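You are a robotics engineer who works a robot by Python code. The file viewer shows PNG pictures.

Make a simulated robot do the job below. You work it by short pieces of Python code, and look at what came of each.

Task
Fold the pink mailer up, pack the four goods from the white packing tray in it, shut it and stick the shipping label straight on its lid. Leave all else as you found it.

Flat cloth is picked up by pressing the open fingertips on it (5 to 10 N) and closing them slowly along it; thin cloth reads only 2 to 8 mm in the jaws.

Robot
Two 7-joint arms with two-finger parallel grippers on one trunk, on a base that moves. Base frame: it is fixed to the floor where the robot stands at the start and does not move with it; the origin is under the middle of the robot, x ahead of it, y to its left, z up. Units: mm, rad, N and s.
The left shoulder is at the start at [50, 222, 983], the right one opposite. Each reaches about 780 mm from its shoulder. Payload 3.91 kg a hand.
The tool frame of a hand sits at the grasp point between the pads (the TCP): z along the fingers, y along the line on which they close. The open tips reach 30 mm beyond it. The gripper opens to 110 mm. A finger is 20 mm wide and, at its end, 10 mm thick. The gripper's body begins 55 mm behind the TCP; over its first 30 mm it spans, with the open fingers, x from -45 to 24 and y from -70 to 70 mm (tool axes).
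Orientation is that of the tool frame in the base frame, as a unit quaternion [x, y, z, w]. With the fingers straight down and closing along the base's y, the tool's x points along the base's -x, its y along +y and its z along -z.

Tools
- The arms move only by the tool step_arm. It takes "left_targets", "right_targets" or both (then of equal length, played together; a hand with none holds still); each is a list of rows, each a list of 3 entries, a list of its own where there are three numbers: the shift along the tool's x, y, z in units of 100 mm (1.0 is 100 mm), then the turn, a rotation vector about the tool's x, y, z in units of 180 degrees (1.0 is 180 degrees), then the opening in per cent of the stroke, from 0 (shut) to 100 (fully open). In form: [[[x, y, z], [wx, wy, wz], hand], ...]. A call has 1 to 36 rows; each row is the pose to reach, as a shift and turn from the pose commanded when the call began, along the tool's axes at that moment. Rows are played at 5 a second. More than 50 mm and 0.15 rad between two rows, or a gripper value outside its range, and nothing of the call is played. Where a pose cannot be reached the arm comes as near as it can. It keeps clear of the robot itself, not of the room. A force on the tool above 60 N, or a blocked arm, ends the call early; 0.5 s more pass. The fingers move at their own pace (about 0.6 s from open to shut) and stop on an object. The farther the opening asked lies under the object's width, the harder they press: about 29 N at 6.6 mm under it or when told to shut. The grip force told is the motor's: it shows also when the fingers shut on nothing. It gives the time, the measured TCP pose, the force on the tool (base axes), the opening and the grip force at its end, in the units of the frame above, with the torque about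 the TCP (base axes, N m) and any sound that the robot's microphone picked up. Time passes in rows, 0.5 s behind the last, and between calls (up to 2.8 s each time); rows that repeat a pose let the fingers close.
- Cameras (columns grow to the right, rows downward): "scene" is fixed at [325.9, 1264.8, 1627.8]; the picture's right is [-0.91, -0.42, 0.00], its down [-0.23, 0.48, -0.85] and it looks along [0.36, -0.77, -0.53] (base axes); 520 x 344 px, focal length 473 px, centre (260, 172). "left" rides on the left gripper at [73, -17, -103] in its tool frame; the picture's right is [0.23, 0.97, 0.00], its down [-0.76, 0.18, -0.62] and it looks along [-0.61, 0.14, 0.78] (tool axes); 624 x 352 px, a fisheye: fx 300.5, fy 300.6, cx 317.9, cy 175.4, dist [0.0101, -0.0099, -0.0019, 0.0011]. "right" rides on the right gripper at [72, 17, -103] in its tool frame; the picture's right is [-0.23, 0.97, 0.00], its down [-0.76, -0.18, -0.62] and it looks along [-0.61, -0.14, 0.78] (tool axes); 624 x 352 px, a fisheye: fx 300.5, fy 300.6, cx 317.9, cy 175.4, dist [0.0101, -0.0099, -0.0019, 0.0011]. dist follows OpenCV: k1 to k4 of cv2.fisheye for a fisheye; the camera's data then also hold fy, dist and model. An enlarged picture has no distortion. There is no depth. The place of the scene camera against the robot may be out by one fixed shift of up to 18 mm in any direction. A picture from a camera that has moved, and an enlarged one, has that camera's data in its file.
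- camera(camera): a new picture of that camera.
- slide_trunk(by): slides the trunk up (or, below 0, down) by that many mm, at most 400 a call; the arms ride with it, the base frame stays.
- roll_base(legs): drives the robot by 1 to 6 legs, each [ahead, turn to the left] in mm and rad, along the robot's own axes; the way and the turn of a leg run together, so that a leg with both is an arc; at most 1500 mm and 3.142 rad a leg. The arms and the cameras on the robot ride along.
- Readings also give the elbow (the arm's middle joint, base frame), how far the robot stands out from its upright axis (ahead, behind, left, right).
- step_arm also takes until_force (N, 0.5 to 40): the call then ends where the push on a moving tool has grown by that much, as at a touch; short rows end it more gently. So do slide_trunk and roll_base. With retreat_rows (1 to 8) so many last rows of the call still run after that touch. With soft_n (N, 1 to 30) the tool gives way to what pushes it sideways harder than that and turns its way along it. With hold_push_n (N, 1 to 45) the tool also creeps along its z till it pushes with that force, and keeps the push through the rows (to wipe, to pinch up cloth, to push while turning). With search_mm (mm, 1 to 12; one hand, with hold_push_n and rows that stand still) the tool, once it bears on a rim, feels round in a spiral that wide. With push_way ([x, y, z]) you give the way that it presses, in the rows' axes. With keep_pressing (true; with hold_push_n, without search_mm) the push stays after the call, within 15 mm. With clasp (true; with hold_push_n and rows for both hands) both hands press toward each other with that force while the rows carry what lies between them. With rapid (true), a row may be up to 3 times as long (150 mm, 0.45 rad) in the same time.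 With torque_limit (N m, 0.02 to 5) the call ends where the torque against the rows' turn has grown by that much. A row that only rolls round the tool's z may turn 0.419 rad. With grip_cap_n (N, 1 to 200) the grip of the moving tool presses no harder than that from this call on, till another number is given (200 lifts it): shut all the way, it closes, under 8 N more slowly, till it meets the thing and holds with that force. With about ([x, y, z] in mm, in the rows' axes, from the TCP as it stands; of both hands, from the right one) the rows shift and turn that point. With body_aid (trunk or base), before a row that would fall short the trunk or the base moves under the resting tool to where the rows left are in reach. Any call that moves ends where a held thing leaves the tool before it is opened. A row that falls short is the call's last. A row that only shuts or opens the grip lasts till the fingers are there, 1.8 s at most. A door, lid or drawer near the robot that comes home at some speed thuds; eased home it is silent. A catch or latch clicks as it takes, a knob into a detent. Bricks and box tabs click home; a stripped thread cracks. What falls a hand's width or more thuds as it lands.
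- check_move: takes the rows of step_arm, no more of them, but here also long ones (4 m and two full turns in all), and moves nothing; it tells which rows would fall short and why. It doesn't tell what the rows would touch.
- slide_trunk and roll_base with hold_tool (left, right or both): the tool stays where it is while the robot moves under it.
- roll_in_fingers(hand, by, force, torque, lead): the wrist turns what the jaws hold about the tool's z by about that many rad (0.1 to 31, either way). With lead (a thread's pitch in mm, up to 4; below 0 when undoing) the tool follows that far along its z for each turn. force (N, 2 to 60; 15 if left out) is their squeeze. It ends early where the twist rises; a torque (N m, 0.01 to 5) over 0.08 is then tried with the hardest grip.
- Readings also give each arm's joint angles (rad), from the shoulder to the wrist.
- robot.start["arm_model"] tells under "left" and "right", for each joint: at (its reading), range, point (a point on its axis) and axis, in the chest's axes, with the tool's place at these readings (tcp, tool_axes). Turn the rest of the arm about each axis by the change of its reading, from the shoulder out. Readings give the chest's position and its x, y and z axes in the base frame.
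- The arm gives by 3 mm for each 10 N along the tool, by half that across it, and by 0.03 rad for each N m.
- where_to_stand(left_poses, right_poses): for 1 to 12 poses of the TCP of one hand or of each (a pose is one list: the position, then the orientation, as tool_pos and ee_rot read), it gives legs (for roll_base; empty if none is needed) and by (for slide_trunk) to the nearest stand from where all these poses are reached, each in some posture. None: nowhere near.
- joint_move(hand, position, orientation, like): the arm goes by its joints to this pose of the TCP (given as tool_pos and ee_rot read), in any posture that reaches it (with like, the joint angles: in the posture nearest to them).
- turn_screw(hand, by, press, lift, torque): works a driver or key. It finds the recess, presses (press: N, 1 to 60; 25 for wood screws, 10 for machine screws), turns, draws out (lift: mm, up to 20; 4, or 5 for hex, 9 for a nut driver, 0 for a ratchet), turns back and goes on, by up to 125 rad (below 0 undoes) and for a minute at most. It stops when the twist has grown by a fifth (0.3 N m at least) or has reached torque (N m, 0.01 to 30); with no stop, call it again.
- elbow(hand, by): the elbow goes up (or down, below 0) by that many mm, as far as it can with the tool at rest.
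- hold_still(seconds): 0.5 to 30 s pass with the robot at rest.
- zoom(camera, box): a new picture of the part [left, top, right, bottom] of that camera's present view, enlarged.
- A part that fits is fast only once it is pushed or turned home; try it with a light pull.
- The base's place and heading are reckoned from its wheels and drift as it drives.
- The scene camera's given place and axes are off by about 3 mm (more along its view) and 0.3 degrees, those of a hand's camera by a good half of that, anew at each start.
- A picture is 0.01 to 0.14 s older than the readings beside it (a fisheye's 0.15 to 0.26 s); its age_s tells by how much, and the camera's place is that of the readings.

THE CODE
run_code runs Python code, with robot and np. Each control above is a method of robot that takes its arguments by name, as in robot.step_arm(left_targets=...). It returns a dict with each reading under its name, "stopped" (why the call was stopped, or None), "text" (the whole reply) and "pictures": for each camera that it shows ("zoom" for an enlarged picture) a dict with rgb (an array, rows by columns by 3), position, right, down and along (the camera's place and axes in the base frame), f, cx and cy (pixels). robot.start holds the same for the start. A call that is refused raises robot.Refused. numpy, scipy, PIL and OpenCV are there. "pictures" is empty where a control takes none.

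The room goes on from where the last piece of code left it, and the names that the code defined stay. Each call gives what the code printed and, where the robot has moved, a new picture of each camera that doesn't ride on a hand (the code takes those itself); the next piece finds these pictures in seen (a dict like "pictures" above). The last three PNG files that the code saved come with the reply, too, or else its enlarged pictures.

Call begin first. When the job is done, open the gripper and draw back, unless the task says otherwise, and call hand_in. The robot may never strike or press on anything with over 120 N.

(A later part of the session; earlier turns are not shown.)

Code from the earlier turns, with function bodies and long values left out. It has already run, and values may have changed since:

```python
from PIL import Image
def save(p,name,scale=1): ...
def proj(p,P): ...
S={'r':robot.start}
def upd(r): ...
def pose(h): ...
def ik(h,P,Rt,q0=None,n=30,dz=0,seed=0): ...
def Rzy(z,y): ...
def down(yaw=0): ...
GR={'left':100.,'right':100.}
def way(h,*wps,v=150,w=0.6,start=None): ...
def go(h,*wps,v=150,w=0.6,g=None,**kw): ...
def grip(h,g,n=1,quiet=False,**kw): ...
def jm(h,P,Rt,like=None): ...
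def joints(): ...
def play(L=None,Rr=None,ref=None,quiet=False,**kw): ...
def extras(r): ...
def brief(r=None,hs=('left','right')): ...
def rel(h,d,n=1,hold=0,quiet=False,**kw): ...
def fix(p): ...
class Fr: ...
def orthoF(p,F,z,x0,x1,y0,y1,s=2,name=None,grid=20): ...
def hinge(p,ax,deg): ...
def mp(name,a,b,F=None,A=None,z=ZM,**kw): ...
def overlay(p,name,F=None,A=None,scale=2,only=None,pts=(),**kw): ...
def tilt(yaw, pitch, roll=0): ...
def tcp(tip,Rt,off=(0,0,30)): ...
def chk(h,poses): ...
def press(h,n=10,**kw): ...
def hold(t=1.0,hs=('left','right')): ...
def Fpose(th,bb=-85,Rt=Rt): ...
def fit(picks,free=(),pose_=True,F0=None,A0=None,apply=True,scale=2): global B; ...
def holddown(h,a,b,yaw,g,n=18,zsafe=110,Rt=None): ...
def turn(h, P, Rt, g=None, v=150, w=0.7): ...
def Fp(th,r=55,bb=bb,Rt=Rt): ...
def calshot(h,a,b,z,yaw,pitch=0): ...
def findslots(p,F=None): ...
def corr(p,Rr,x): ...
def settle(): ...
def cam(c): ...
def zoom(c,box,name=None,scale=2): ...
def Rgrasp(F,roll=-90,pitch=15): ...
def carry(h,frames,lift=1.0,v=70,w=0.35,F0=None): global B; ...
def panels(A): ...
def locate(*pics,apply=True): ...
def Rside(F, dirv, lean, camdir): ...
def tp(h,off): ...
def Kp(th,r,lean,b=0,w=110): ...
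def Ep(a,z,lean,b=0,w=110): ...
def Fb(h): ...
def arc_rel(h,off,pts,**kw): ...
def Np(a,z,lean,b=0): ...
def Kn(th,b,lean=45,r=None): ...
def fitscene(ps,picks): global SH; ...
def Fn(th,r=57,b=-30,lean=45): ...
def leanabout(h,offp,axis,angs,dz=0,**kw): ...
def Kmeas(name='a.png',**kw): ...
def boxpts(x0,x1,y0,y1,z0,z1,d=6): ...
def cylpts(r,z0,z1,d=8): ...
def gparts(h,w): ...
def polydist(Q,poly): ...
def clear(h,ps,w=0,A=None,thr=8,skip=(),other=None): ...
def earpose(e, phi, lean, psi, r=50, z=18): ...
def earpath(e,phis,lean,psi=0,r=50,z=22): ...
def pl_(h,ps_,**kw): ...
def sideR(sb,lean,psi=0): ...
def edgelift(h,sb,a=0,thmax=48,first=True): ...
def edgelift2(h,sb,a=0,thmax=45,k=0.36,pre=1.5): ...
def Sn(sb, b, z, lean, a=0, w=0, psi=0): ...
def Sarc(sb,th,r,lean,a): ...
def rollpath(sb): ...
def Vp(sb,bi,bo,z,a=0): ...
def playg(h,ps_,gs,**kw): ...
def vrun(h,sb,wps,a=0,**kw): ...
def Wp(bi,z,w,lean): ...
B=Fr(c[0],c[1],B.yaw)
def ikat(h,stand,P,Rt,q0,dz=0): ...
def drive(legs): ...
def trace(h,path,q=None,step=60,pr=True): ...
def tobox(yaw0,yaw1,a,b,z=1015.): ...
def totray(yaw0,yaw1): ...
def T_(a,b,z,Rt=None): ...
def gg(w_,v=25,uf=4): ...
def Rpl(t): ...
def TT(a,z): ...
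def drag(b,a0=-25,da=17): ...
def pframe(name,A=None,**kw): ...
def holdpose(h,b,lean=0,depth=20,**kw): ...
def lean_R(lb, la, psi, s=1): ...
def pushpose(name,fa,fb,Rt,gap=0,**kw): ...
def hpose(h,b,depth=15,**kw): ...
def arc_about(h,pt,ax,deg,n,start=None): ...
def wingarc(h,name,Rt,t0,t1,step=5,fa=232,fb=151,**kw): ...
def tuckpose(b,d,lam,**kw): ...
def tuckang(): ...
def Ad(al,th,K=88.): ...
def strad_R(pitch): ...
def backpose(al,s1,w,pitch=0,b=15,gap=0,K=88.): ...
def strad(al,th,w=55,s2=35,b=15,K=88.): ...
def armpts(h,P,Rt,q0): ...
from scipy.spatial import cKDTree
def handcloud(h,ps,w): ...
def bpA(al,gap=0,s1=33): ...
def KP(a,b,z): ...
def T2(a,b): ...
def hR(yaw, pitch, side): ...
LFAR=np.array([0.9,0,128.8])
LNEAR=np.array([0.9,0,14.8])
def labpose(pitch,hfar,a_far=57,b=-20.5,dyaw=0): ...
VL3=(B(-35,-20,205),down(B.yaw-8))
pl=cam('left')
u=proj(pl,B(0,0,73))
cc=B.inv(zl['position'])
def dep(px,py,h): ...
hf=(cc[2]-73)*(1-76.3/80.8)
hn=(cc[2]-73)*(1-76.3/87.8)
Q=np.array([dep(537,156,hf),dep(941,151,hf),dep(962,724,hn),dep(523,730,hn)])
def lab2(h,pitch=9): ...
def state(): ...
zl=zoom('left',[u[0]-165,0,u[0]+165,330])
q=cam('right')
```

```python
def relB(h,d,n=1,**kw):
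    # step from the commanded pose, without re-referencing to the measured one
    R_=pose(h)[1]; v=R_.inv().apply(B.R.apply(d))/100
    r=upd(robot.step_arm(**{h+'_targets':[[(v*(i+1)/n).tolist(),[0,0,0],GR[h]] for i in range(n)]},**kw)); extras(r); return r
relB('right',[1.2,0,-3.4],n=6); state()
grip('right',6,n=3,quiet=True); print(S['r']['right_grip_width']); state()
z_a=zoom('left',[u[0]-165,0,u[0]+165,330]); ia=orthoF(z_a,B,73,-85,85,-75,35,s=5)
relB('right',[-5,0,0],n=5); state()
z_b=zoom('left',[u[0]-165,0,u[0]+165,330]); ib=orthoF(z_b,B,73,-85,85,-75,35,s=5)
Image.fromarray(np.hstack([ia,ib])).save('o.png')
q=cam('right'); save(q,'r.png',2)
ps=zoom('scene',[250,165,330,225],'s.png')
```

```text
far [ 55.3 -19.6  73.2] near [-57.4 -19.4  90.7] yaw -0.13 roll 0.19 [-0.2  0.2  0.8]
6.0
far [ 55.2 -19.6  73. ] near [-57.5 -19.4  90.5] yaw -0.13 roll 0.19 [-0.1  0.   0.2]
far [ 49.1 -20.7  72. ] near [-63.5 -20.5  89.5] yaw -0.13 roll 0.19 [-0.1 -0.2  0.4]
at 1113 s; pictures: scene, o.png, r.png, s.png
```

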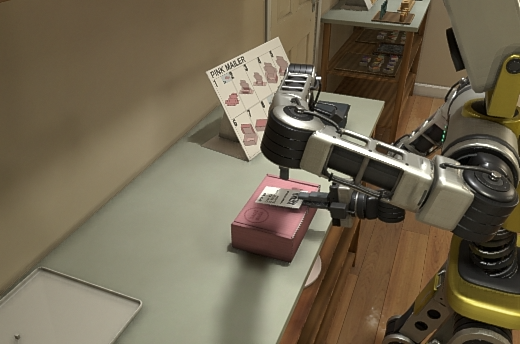

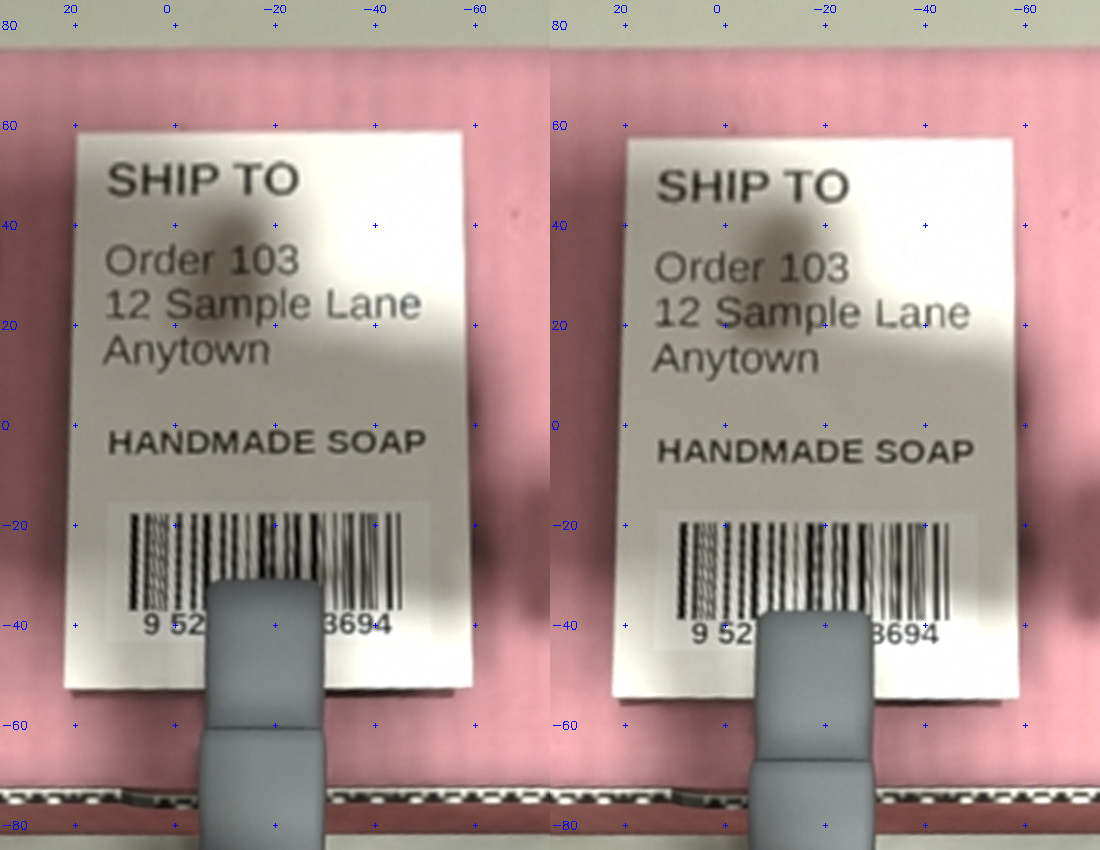

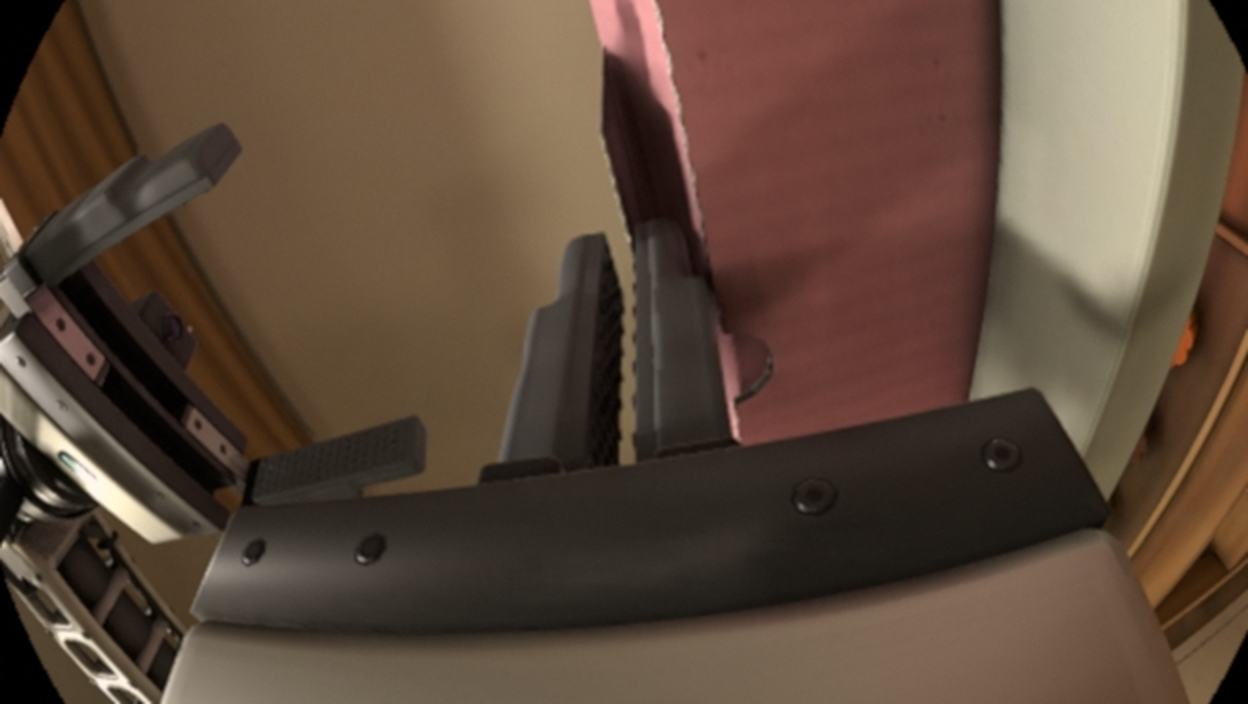

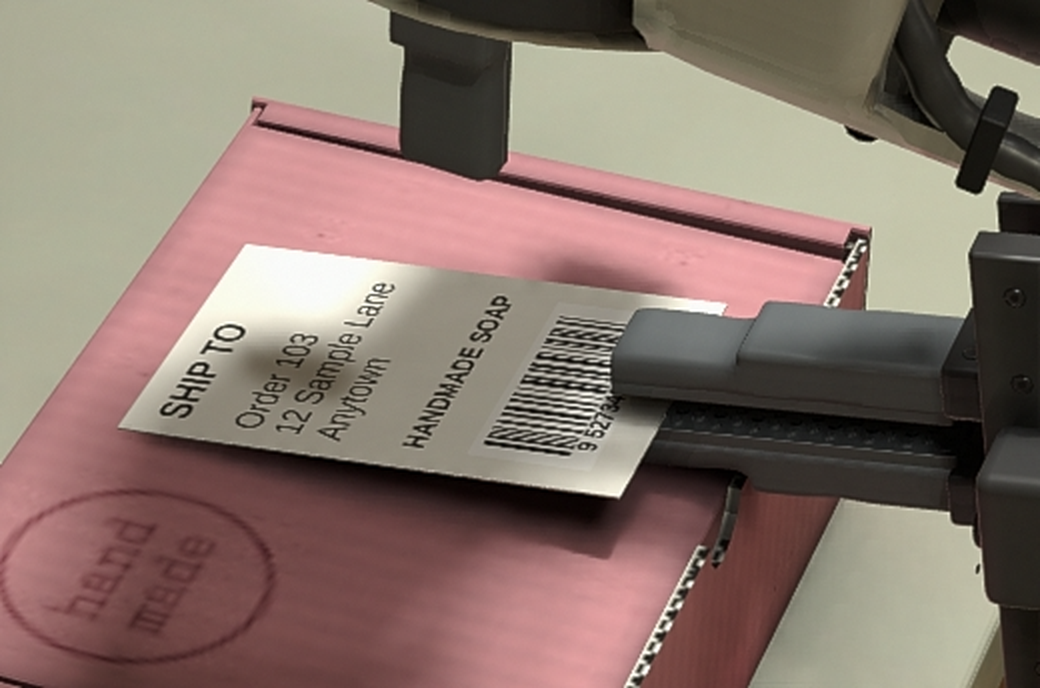

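```python
relB('right',[-22,0,1.0],n=8); state()
z_a=zoom('left',[u[0]-165,0,u[0]+165,330]); orthoF(z_a,B,72.5,-100,100,-130,130,s=5,name='o.png')
q=cam('right'); save(q,'r.png',2)
ps=zoom('scene',[250,165,330,225],'s.png')
```

```text
far [ 27.8 -20.1  72.8] near [-84.9 -19.9  90. ] yaw -0.08 roll 0.25 [ 0.3  0.8 -0.6]
at 1115 s; pictures: scene, o.png, r.png, s.png
```

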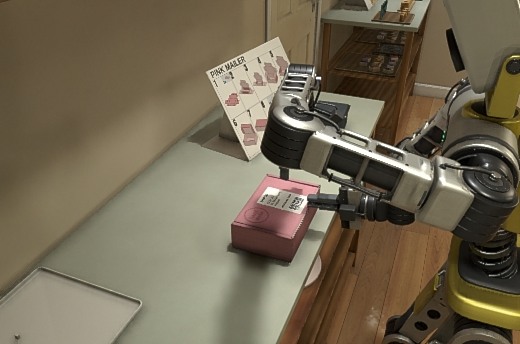

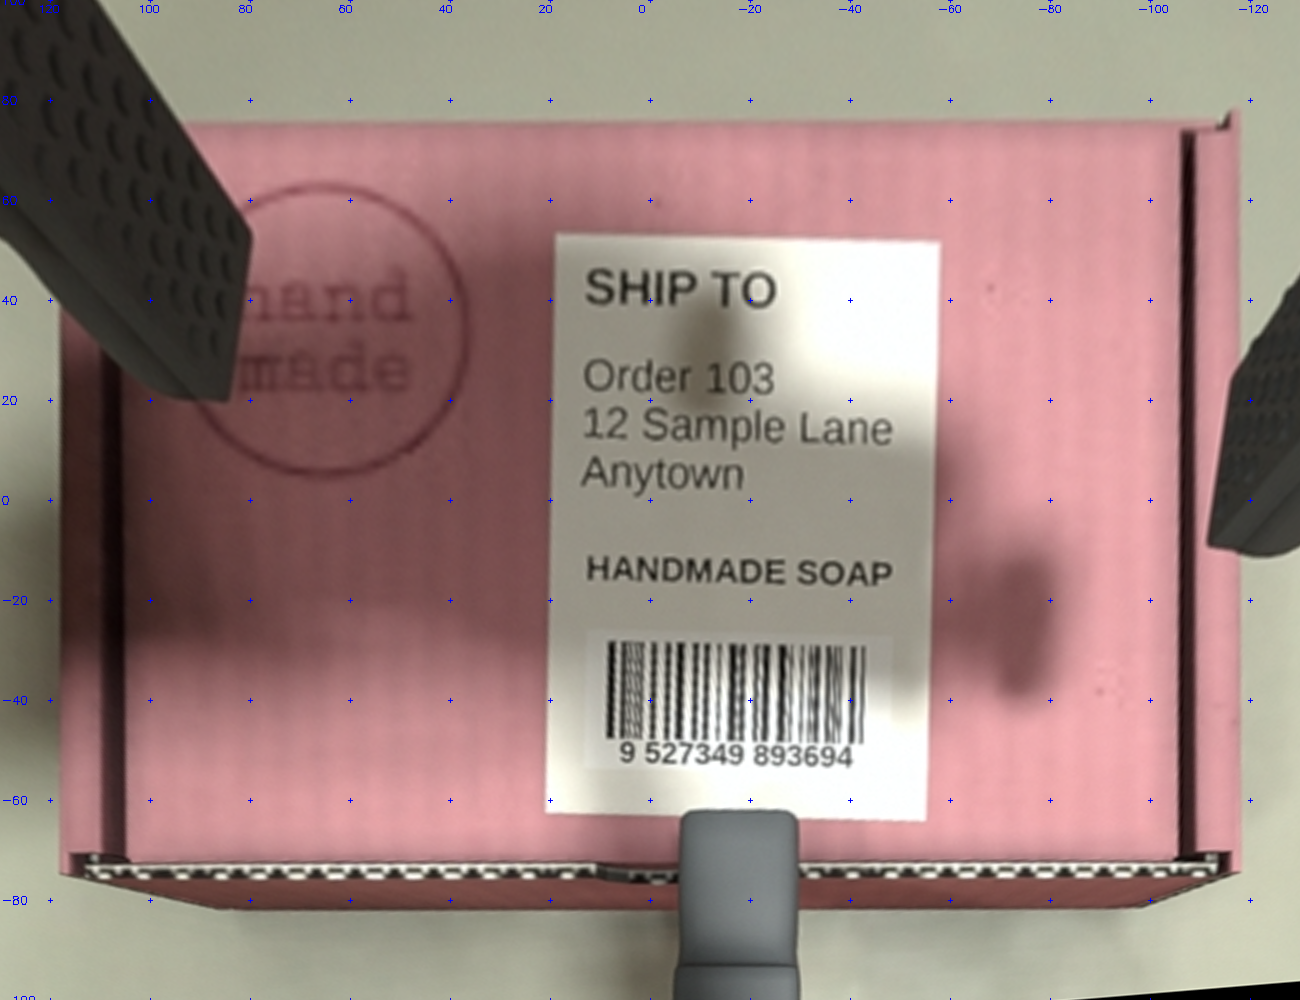

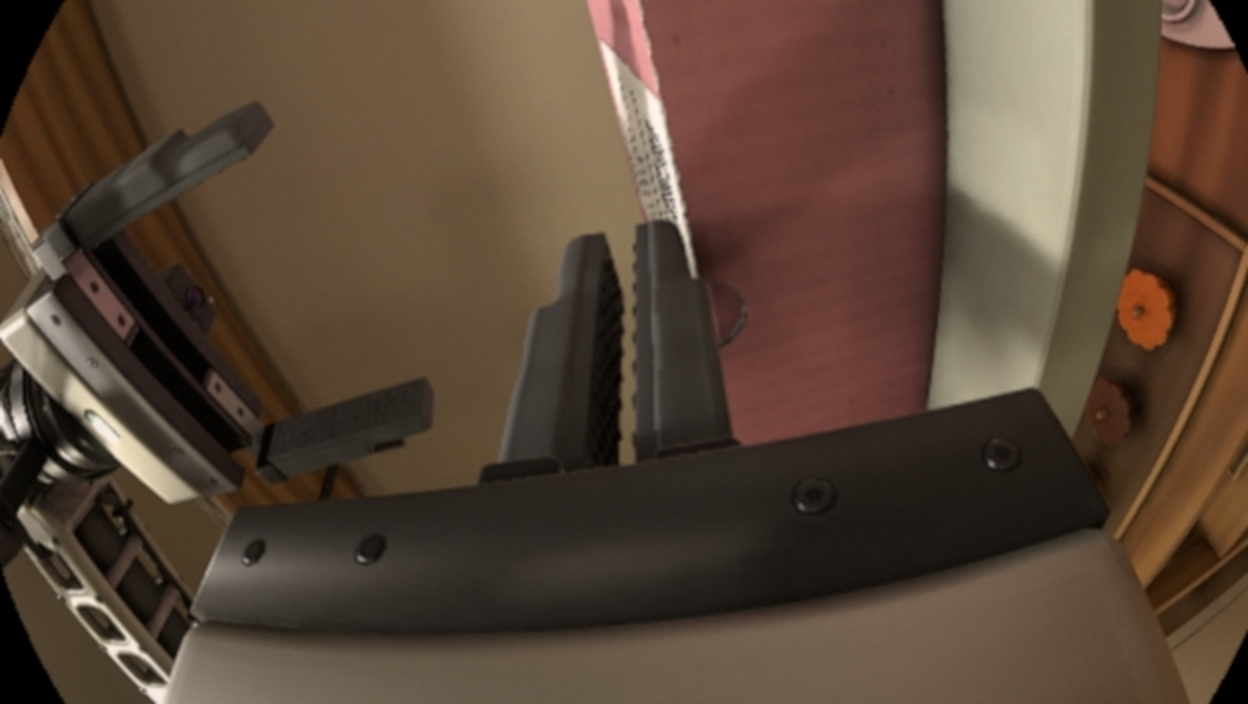

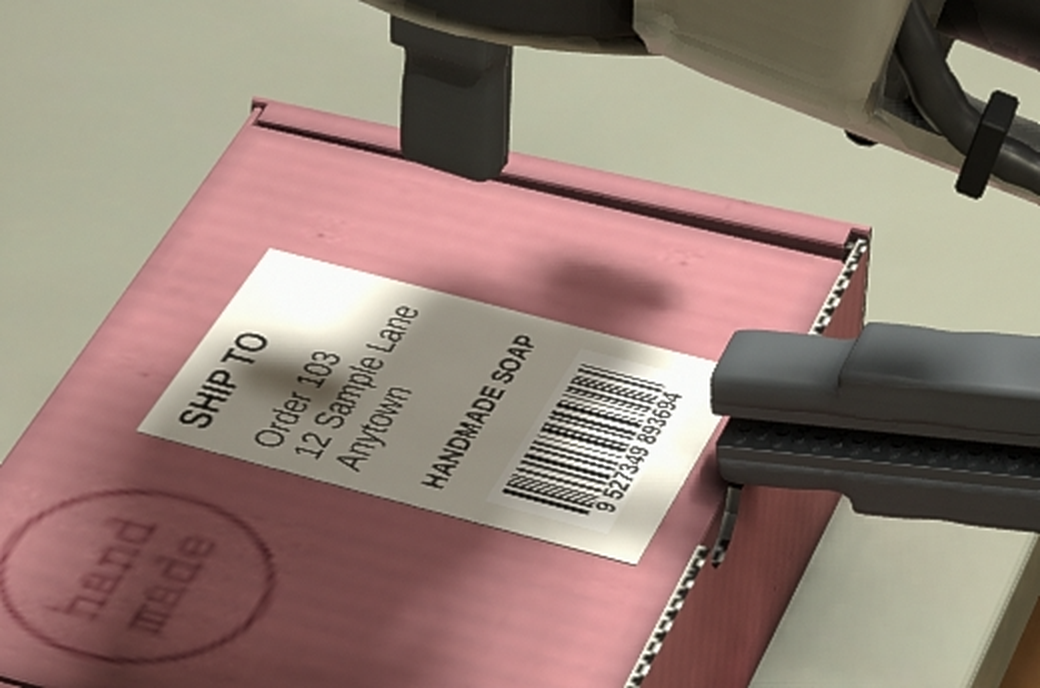

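```python
p_,R_=pose('right')
pth=[(p_+B.R.apply([-10,-10,35]),R_),(np.array([640,200,1015.]),hR(5,4,-1)),(np.array([625,90,1030.]),hR(5,4,-1))]
chk('right',way('right',*pth,v=100))
go('right',*pth,v=100,quiet=True,g=40); joints()
Rp=lean_R(8,0,0)
def PP(a,b,z): return (tcp(B(a,b,z),down(B.yaw)),down(B.yaw))
go('left',PP(-5,-18.5,110),v=80,g=0,quiet=True); go('left',PP(-5,-18.5,78),v=40,quiet=True)
r=go('left',PP(-5,-18.5,64),v=5,until_force=3,quiet=True); print(tp('left',[0,0,30]),Fb('left'),r['stopped'])
for n_ in (6,10):
    r=upd(robot.step_arm(left_targets=[[[0,0,0],[0,0,0],0]]*8,hold_push_n=n_)); extras(r); print(n_,tp('left',[0,0,30]),Fb('left'))
    if tp('left',[0,0,30])[2]<66: break
ps=zoom('scene',[225,170,335,270],'s.png')
```

```text
every row is in reach
left [1.808, 0.152, -1.682, 1.541, -1.335, 1.501, -1.906] [571.6, 649.2, 1267.5]
right [0.454, 1.658, -1.342, 2.498, -0.972, -1.079, 0.595] [317.7, -131.9, 1207.7]
  >> ["stopped in row 12 (left hand): the force on the tool changed by as much as was asked; the commanded pose now lies on the row's line, as far along as the tool got"]
[ -4.4 -18.8  72.9] [ 0.1 -0.2 -0.4] stopped in row 12 (left hand): the force on the tool changed by as much as was asked; the commanded pose now lies on the row's line, as far along as the tool got
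6 [ -4.4 -18.7  72.7] [-0.9  1.6  5.8]
10 [ -4.4 -18.7  72.6] [-1.   2.   9.6]
at 1129 s; pictures: scene, s.png
```

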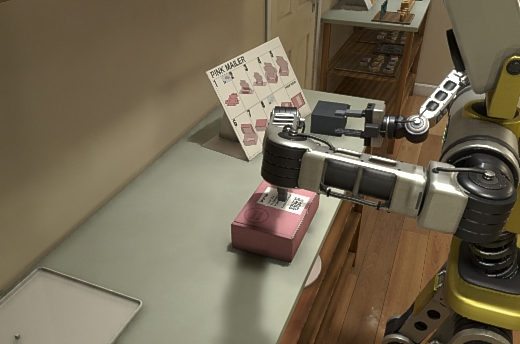

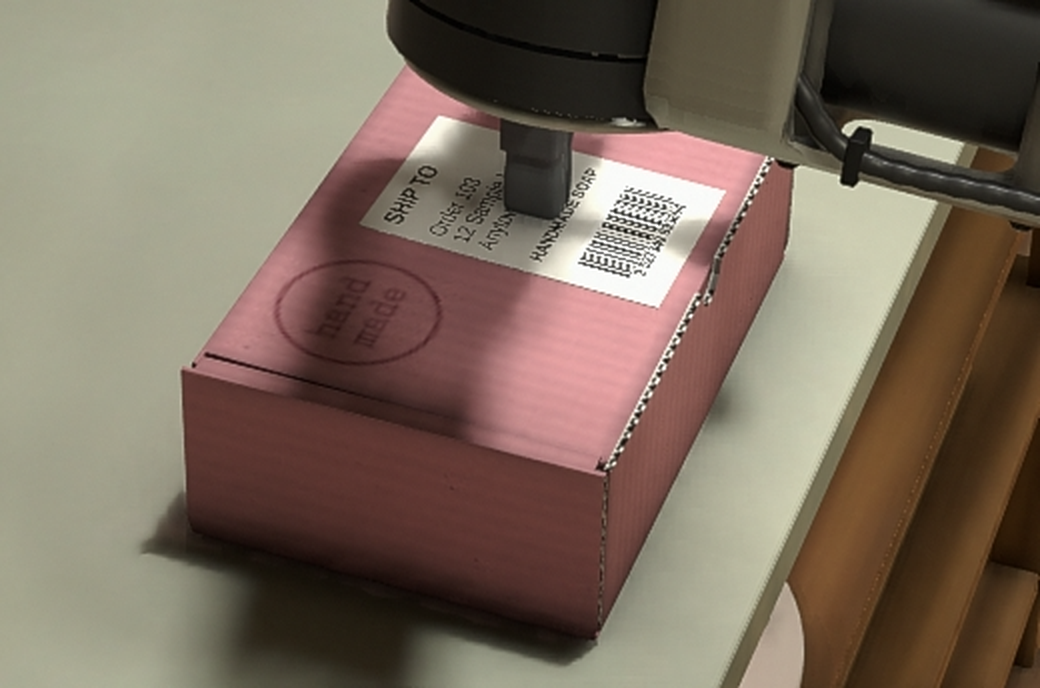

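```python
pts_=[]
for i,a in enumerate((39.5,17,-5.4,-28,-50.5)):
    bs=(7.8,-18.4,-44.6); pts_+=[(a,b-0.022*(a+5.4)) for b in (bs if i%2==0 else bs[::-1])]
for a,b in pts_:
    p_,R_=pose('left')
    go('left',(p_+[0,0,9],R_),PP(a,b,81),PP(a,b,75.5),v=70,quiet=True)
    r=upd(robot.step_arm(left_targets=[[[0,0,0],[0,0,0],0]]*8,hold_push_n=10)); extras(r); print(tp('left',[0,0,30]).round(1),Fb('left')[2],end=' | ')
    if r['stopped']: break
p_,R_=pose('left'); go('left',(p_+[0,0,30],R_),v=50,quiet=True)
go('left',VL3,v=100,g=100,quiet=True)
z_a=zoom('left',[u[0]-165,0,u[0]+165,330]); orthoF(z_a,B,72.5,-100,100,-130,130,s=5,name='o.png')
```

```text
[39.8  5.5 72.7] 8.8 | [ 38.6 -19.9  72.5] 11.4 | [ 39.6 -47.5  72.8] 10.0 | [ 15.6 -43.8  71.7] 8.9 | [ 17.6 -19.3  72.3] 11.9 | [17.7  9.5 71.3] 9.8 | [-6.1  6.3 70.7] 9.8 | [ -6.5 -19.   71.8] 9.6 | [ -6.4 -44.9  70.6] 10.4 | [-28.2 -44.8  71.5] 10.1 | [-26.7 -17.7  70. ] 10.7 | [-28.6   9.2  70. ] 9.7 | [-52.    8.4  69.9] 9.7 | [-50.3 -18.6  70.1] 8.4 | [-51.4 -42.5  69.2] 10.2 |
at 1176 s; pictures: scene, o.png
```

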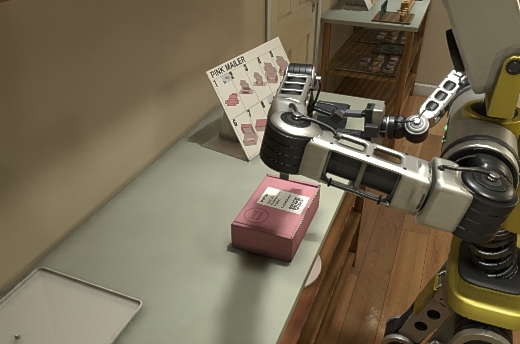

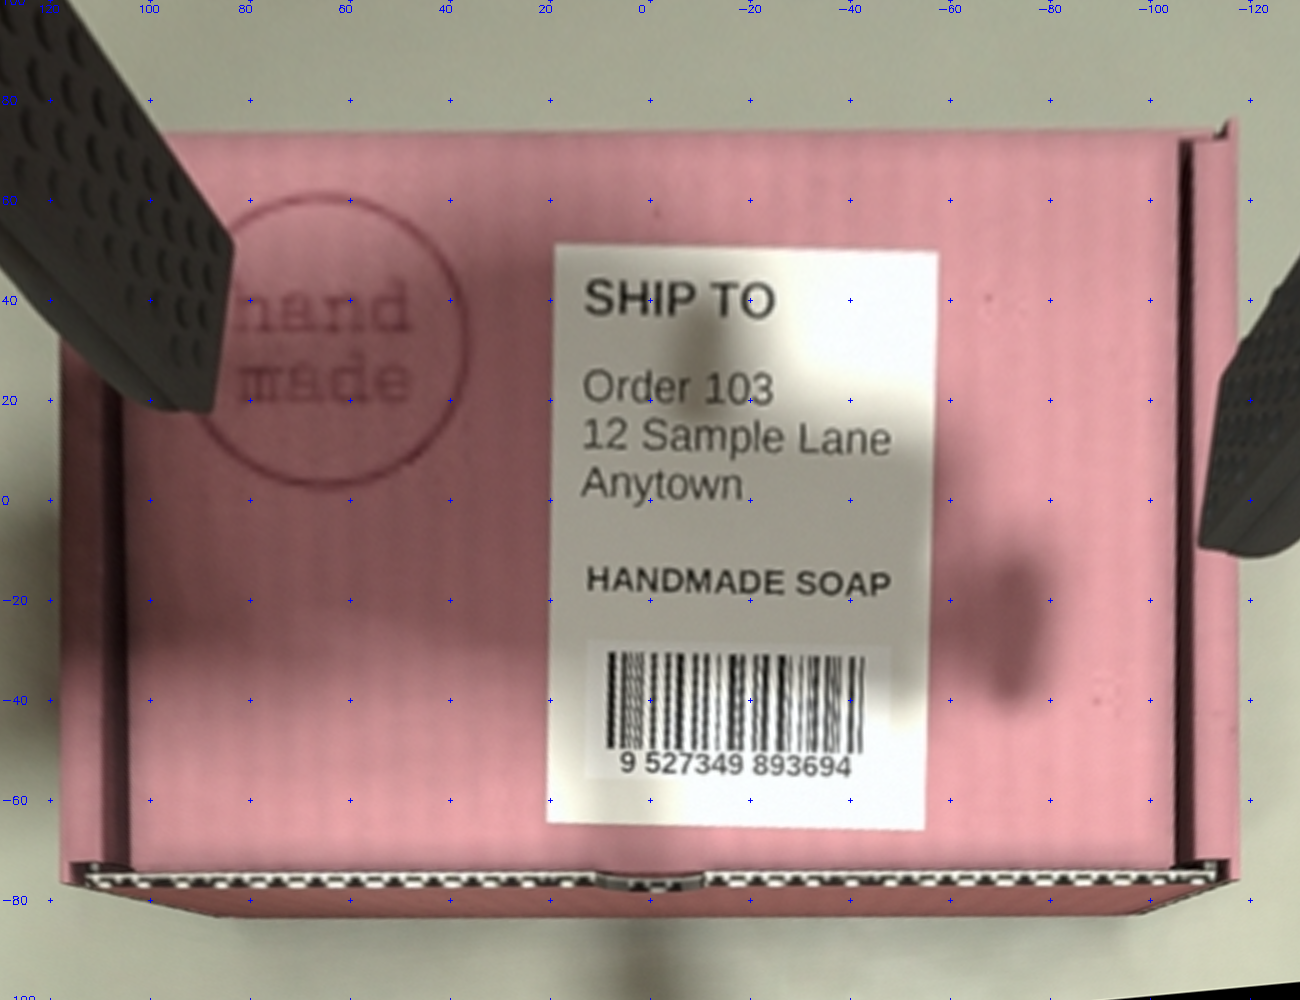

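```python
VLe=(B(-130,230,270),tilt(B.yaw-30,30)); chk('left',[VLe])
go('left',(B(-60,60,260),down(B.yaw-10)),VLe,v=120,quiet=True)
grip('right',100,quiet=True)
hold(20)
pl=cam('left'); u2=proj(pl,B(0,0,50)); zf=zoom('left',[u2[0]-100,max(0,u2[1]-100),u2[0]+100,max(0,u2[1]-100)+200]); Image.fromarray(zf['rgb']).rotate(180).resize((1100,1100),Image.LANCZOS).save('zf.png')
ps=cam('scene'); save(ps,'s.png',2)
q=cam('right'); save(q,'r.png',2); brief()
```

```text
left hand would fall short: row 1 (row 1: joint 4 at its end (1 is at the shoulder); short by 19.0 mm and 0.052 rad; the last pose is in reach with the trunk moved by -50.0 mm; with body_aid the robot looks for a place from which the rows are in reach)
  >> ['left hand out of reach, approached as far as the arm can: row 13 (row 13: joint 4 at its end (1 is at the shoulder); short by 12.0 mm and 0.035 rad)']
t=1200
 l p=[ 555.1  608.5 1129.3] z=[0.42, -0.21, -0.88] y=[0.43, 0.9, -0.01] F=[-0.1 -0.2  0.9] T=[0.0, 0.0, -0.01] w=110.1 g=0
 r p=[ 625.    91.7 1031. ] z=[0.99, 0.08, -0.07] y=[-0.07, -0.01, -1.0] F=[-0.6  0.3  0.5] T=[-0.01, 0.02, -0.03] w=110.1 g=0
t=1200
 l p=[ 555.1  608.5 1129.3] z=[0.42, -0.21, -0.88] y=[0.43, 0.9, -0.01] F=[1.  0.9 0.6] T=[0.0, 0.0, 0.02] w=110.1 g=0
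 r p=[ 625.    91.8 1031. ] z=[0.99, 0.08, -0.07] y=[-0.07, -0.01, -1.0] F=[ 0.  -0.5  0.3] T=[-0.01, -0.01, 0.0] w=110.1 g=0
at 1201 s; pictures: scene, zf.png, s.png, r.png
```

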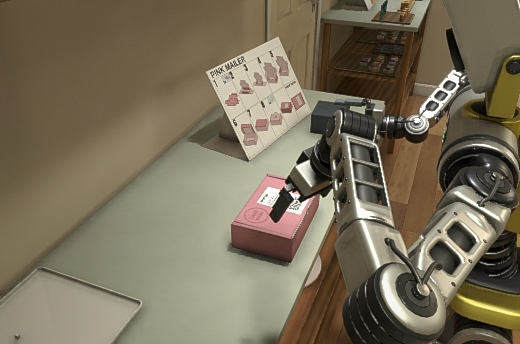

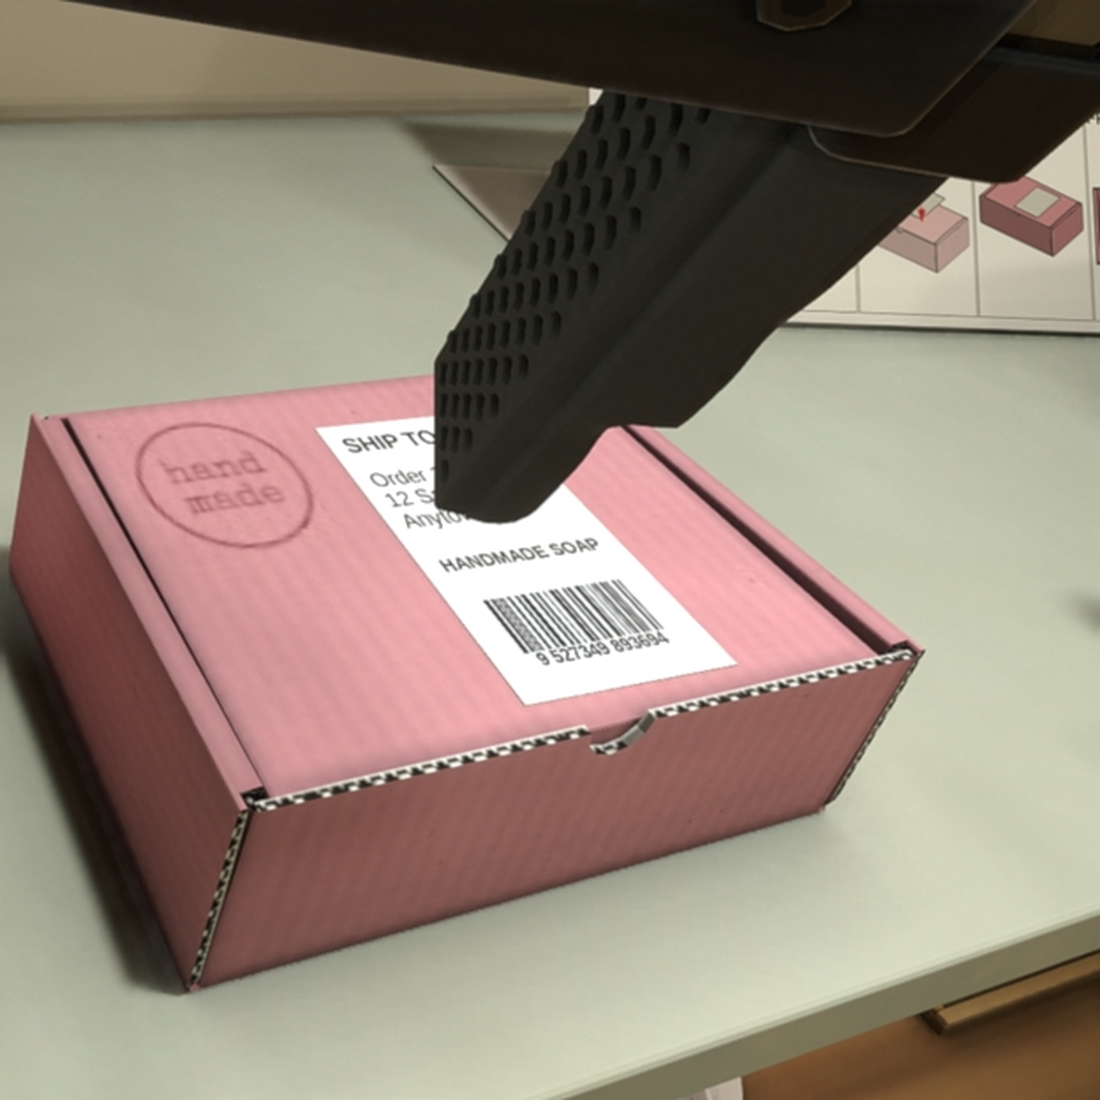

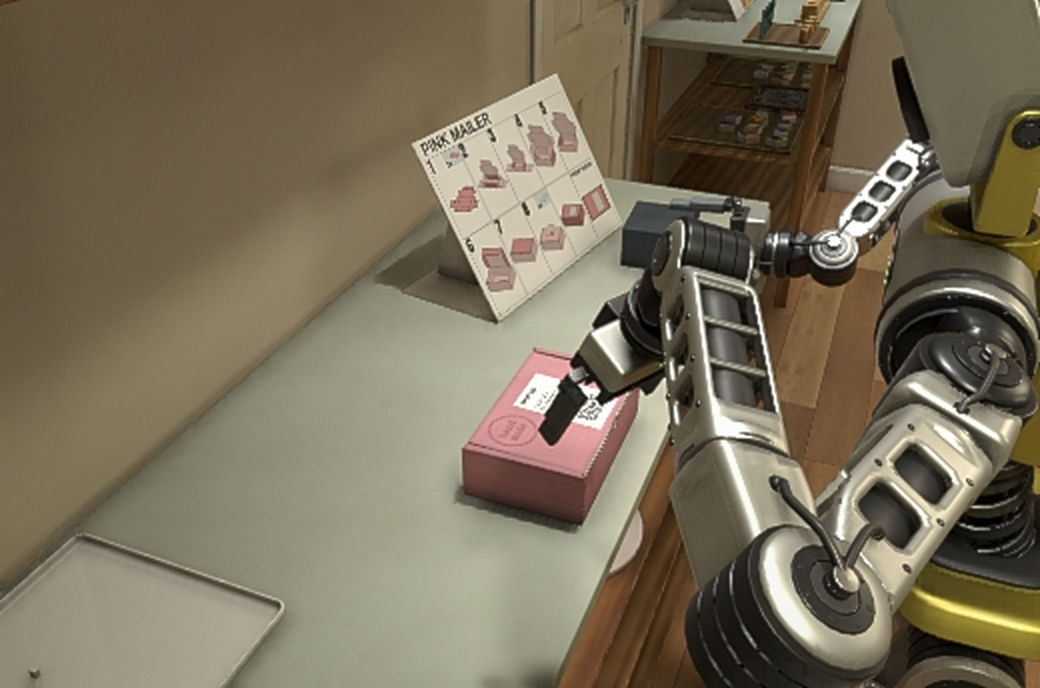

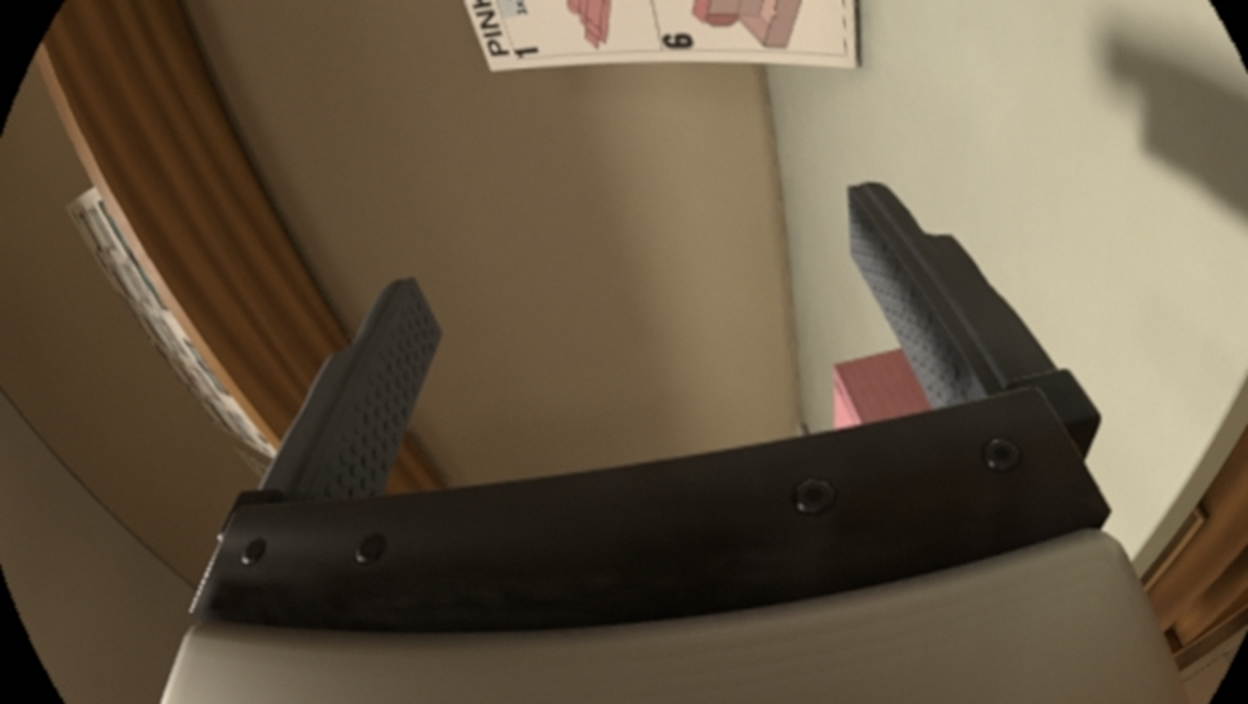

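```python
drive([[-170,0]])
hold(3)
ps=zoom('scene',[215,160,335,275],'s.png')
```

```text
[68.8, 374.6, 0.051] [403.0, 293.0, 568.0, 584.0] [72.8, 375.5, 1200.1]
t=1205
 l p=[ 384.1  600.4 1130.5] z=[0.43, -0.2, -0.88] y=[0.42, 0.91, -0.0] F=[-0.2  1.  -0.1] T=[0.0, 0.01, -0.04] w=110.1 g=0
 r p=[ 456.4   82.9 1031.4] z=[0.99, 0.09, -0.07] y=[-0.07, -0.01, -1.0] F=[ 0.2  1.3 -0.2] T=[-0.05, 0.0, -0.02] w=110.1 g=0
at 1206 s; pictures: scene, s.png
```

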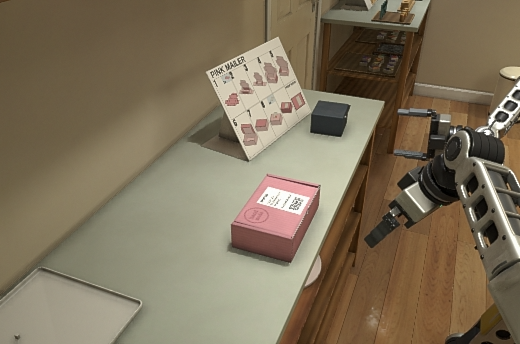

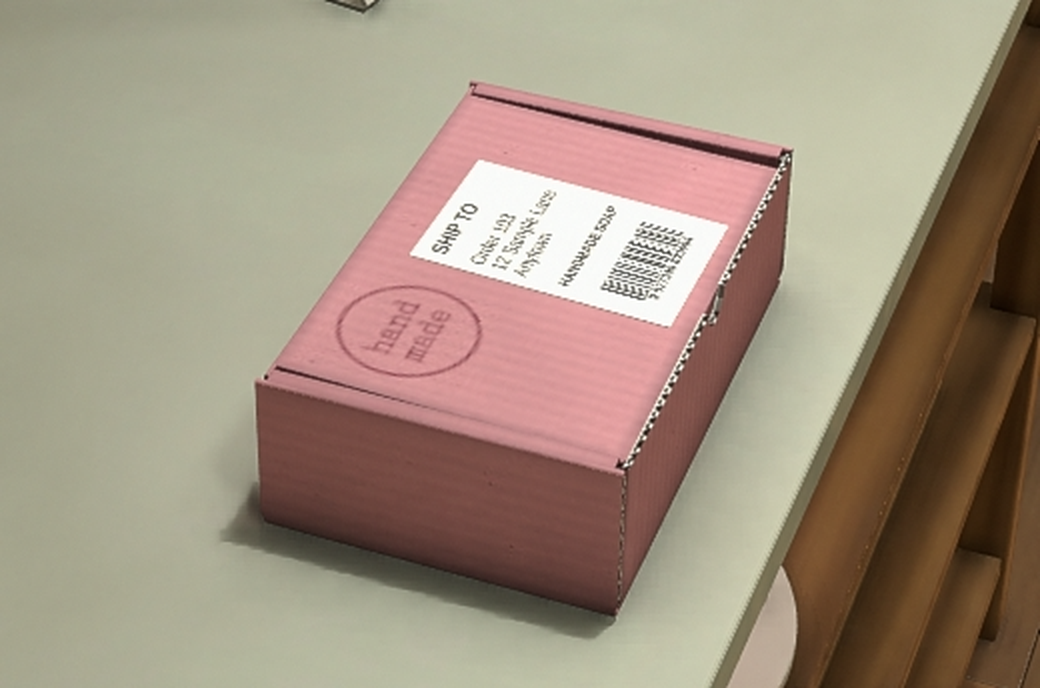

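Request:
hand_in()

```text
Handed in.
```

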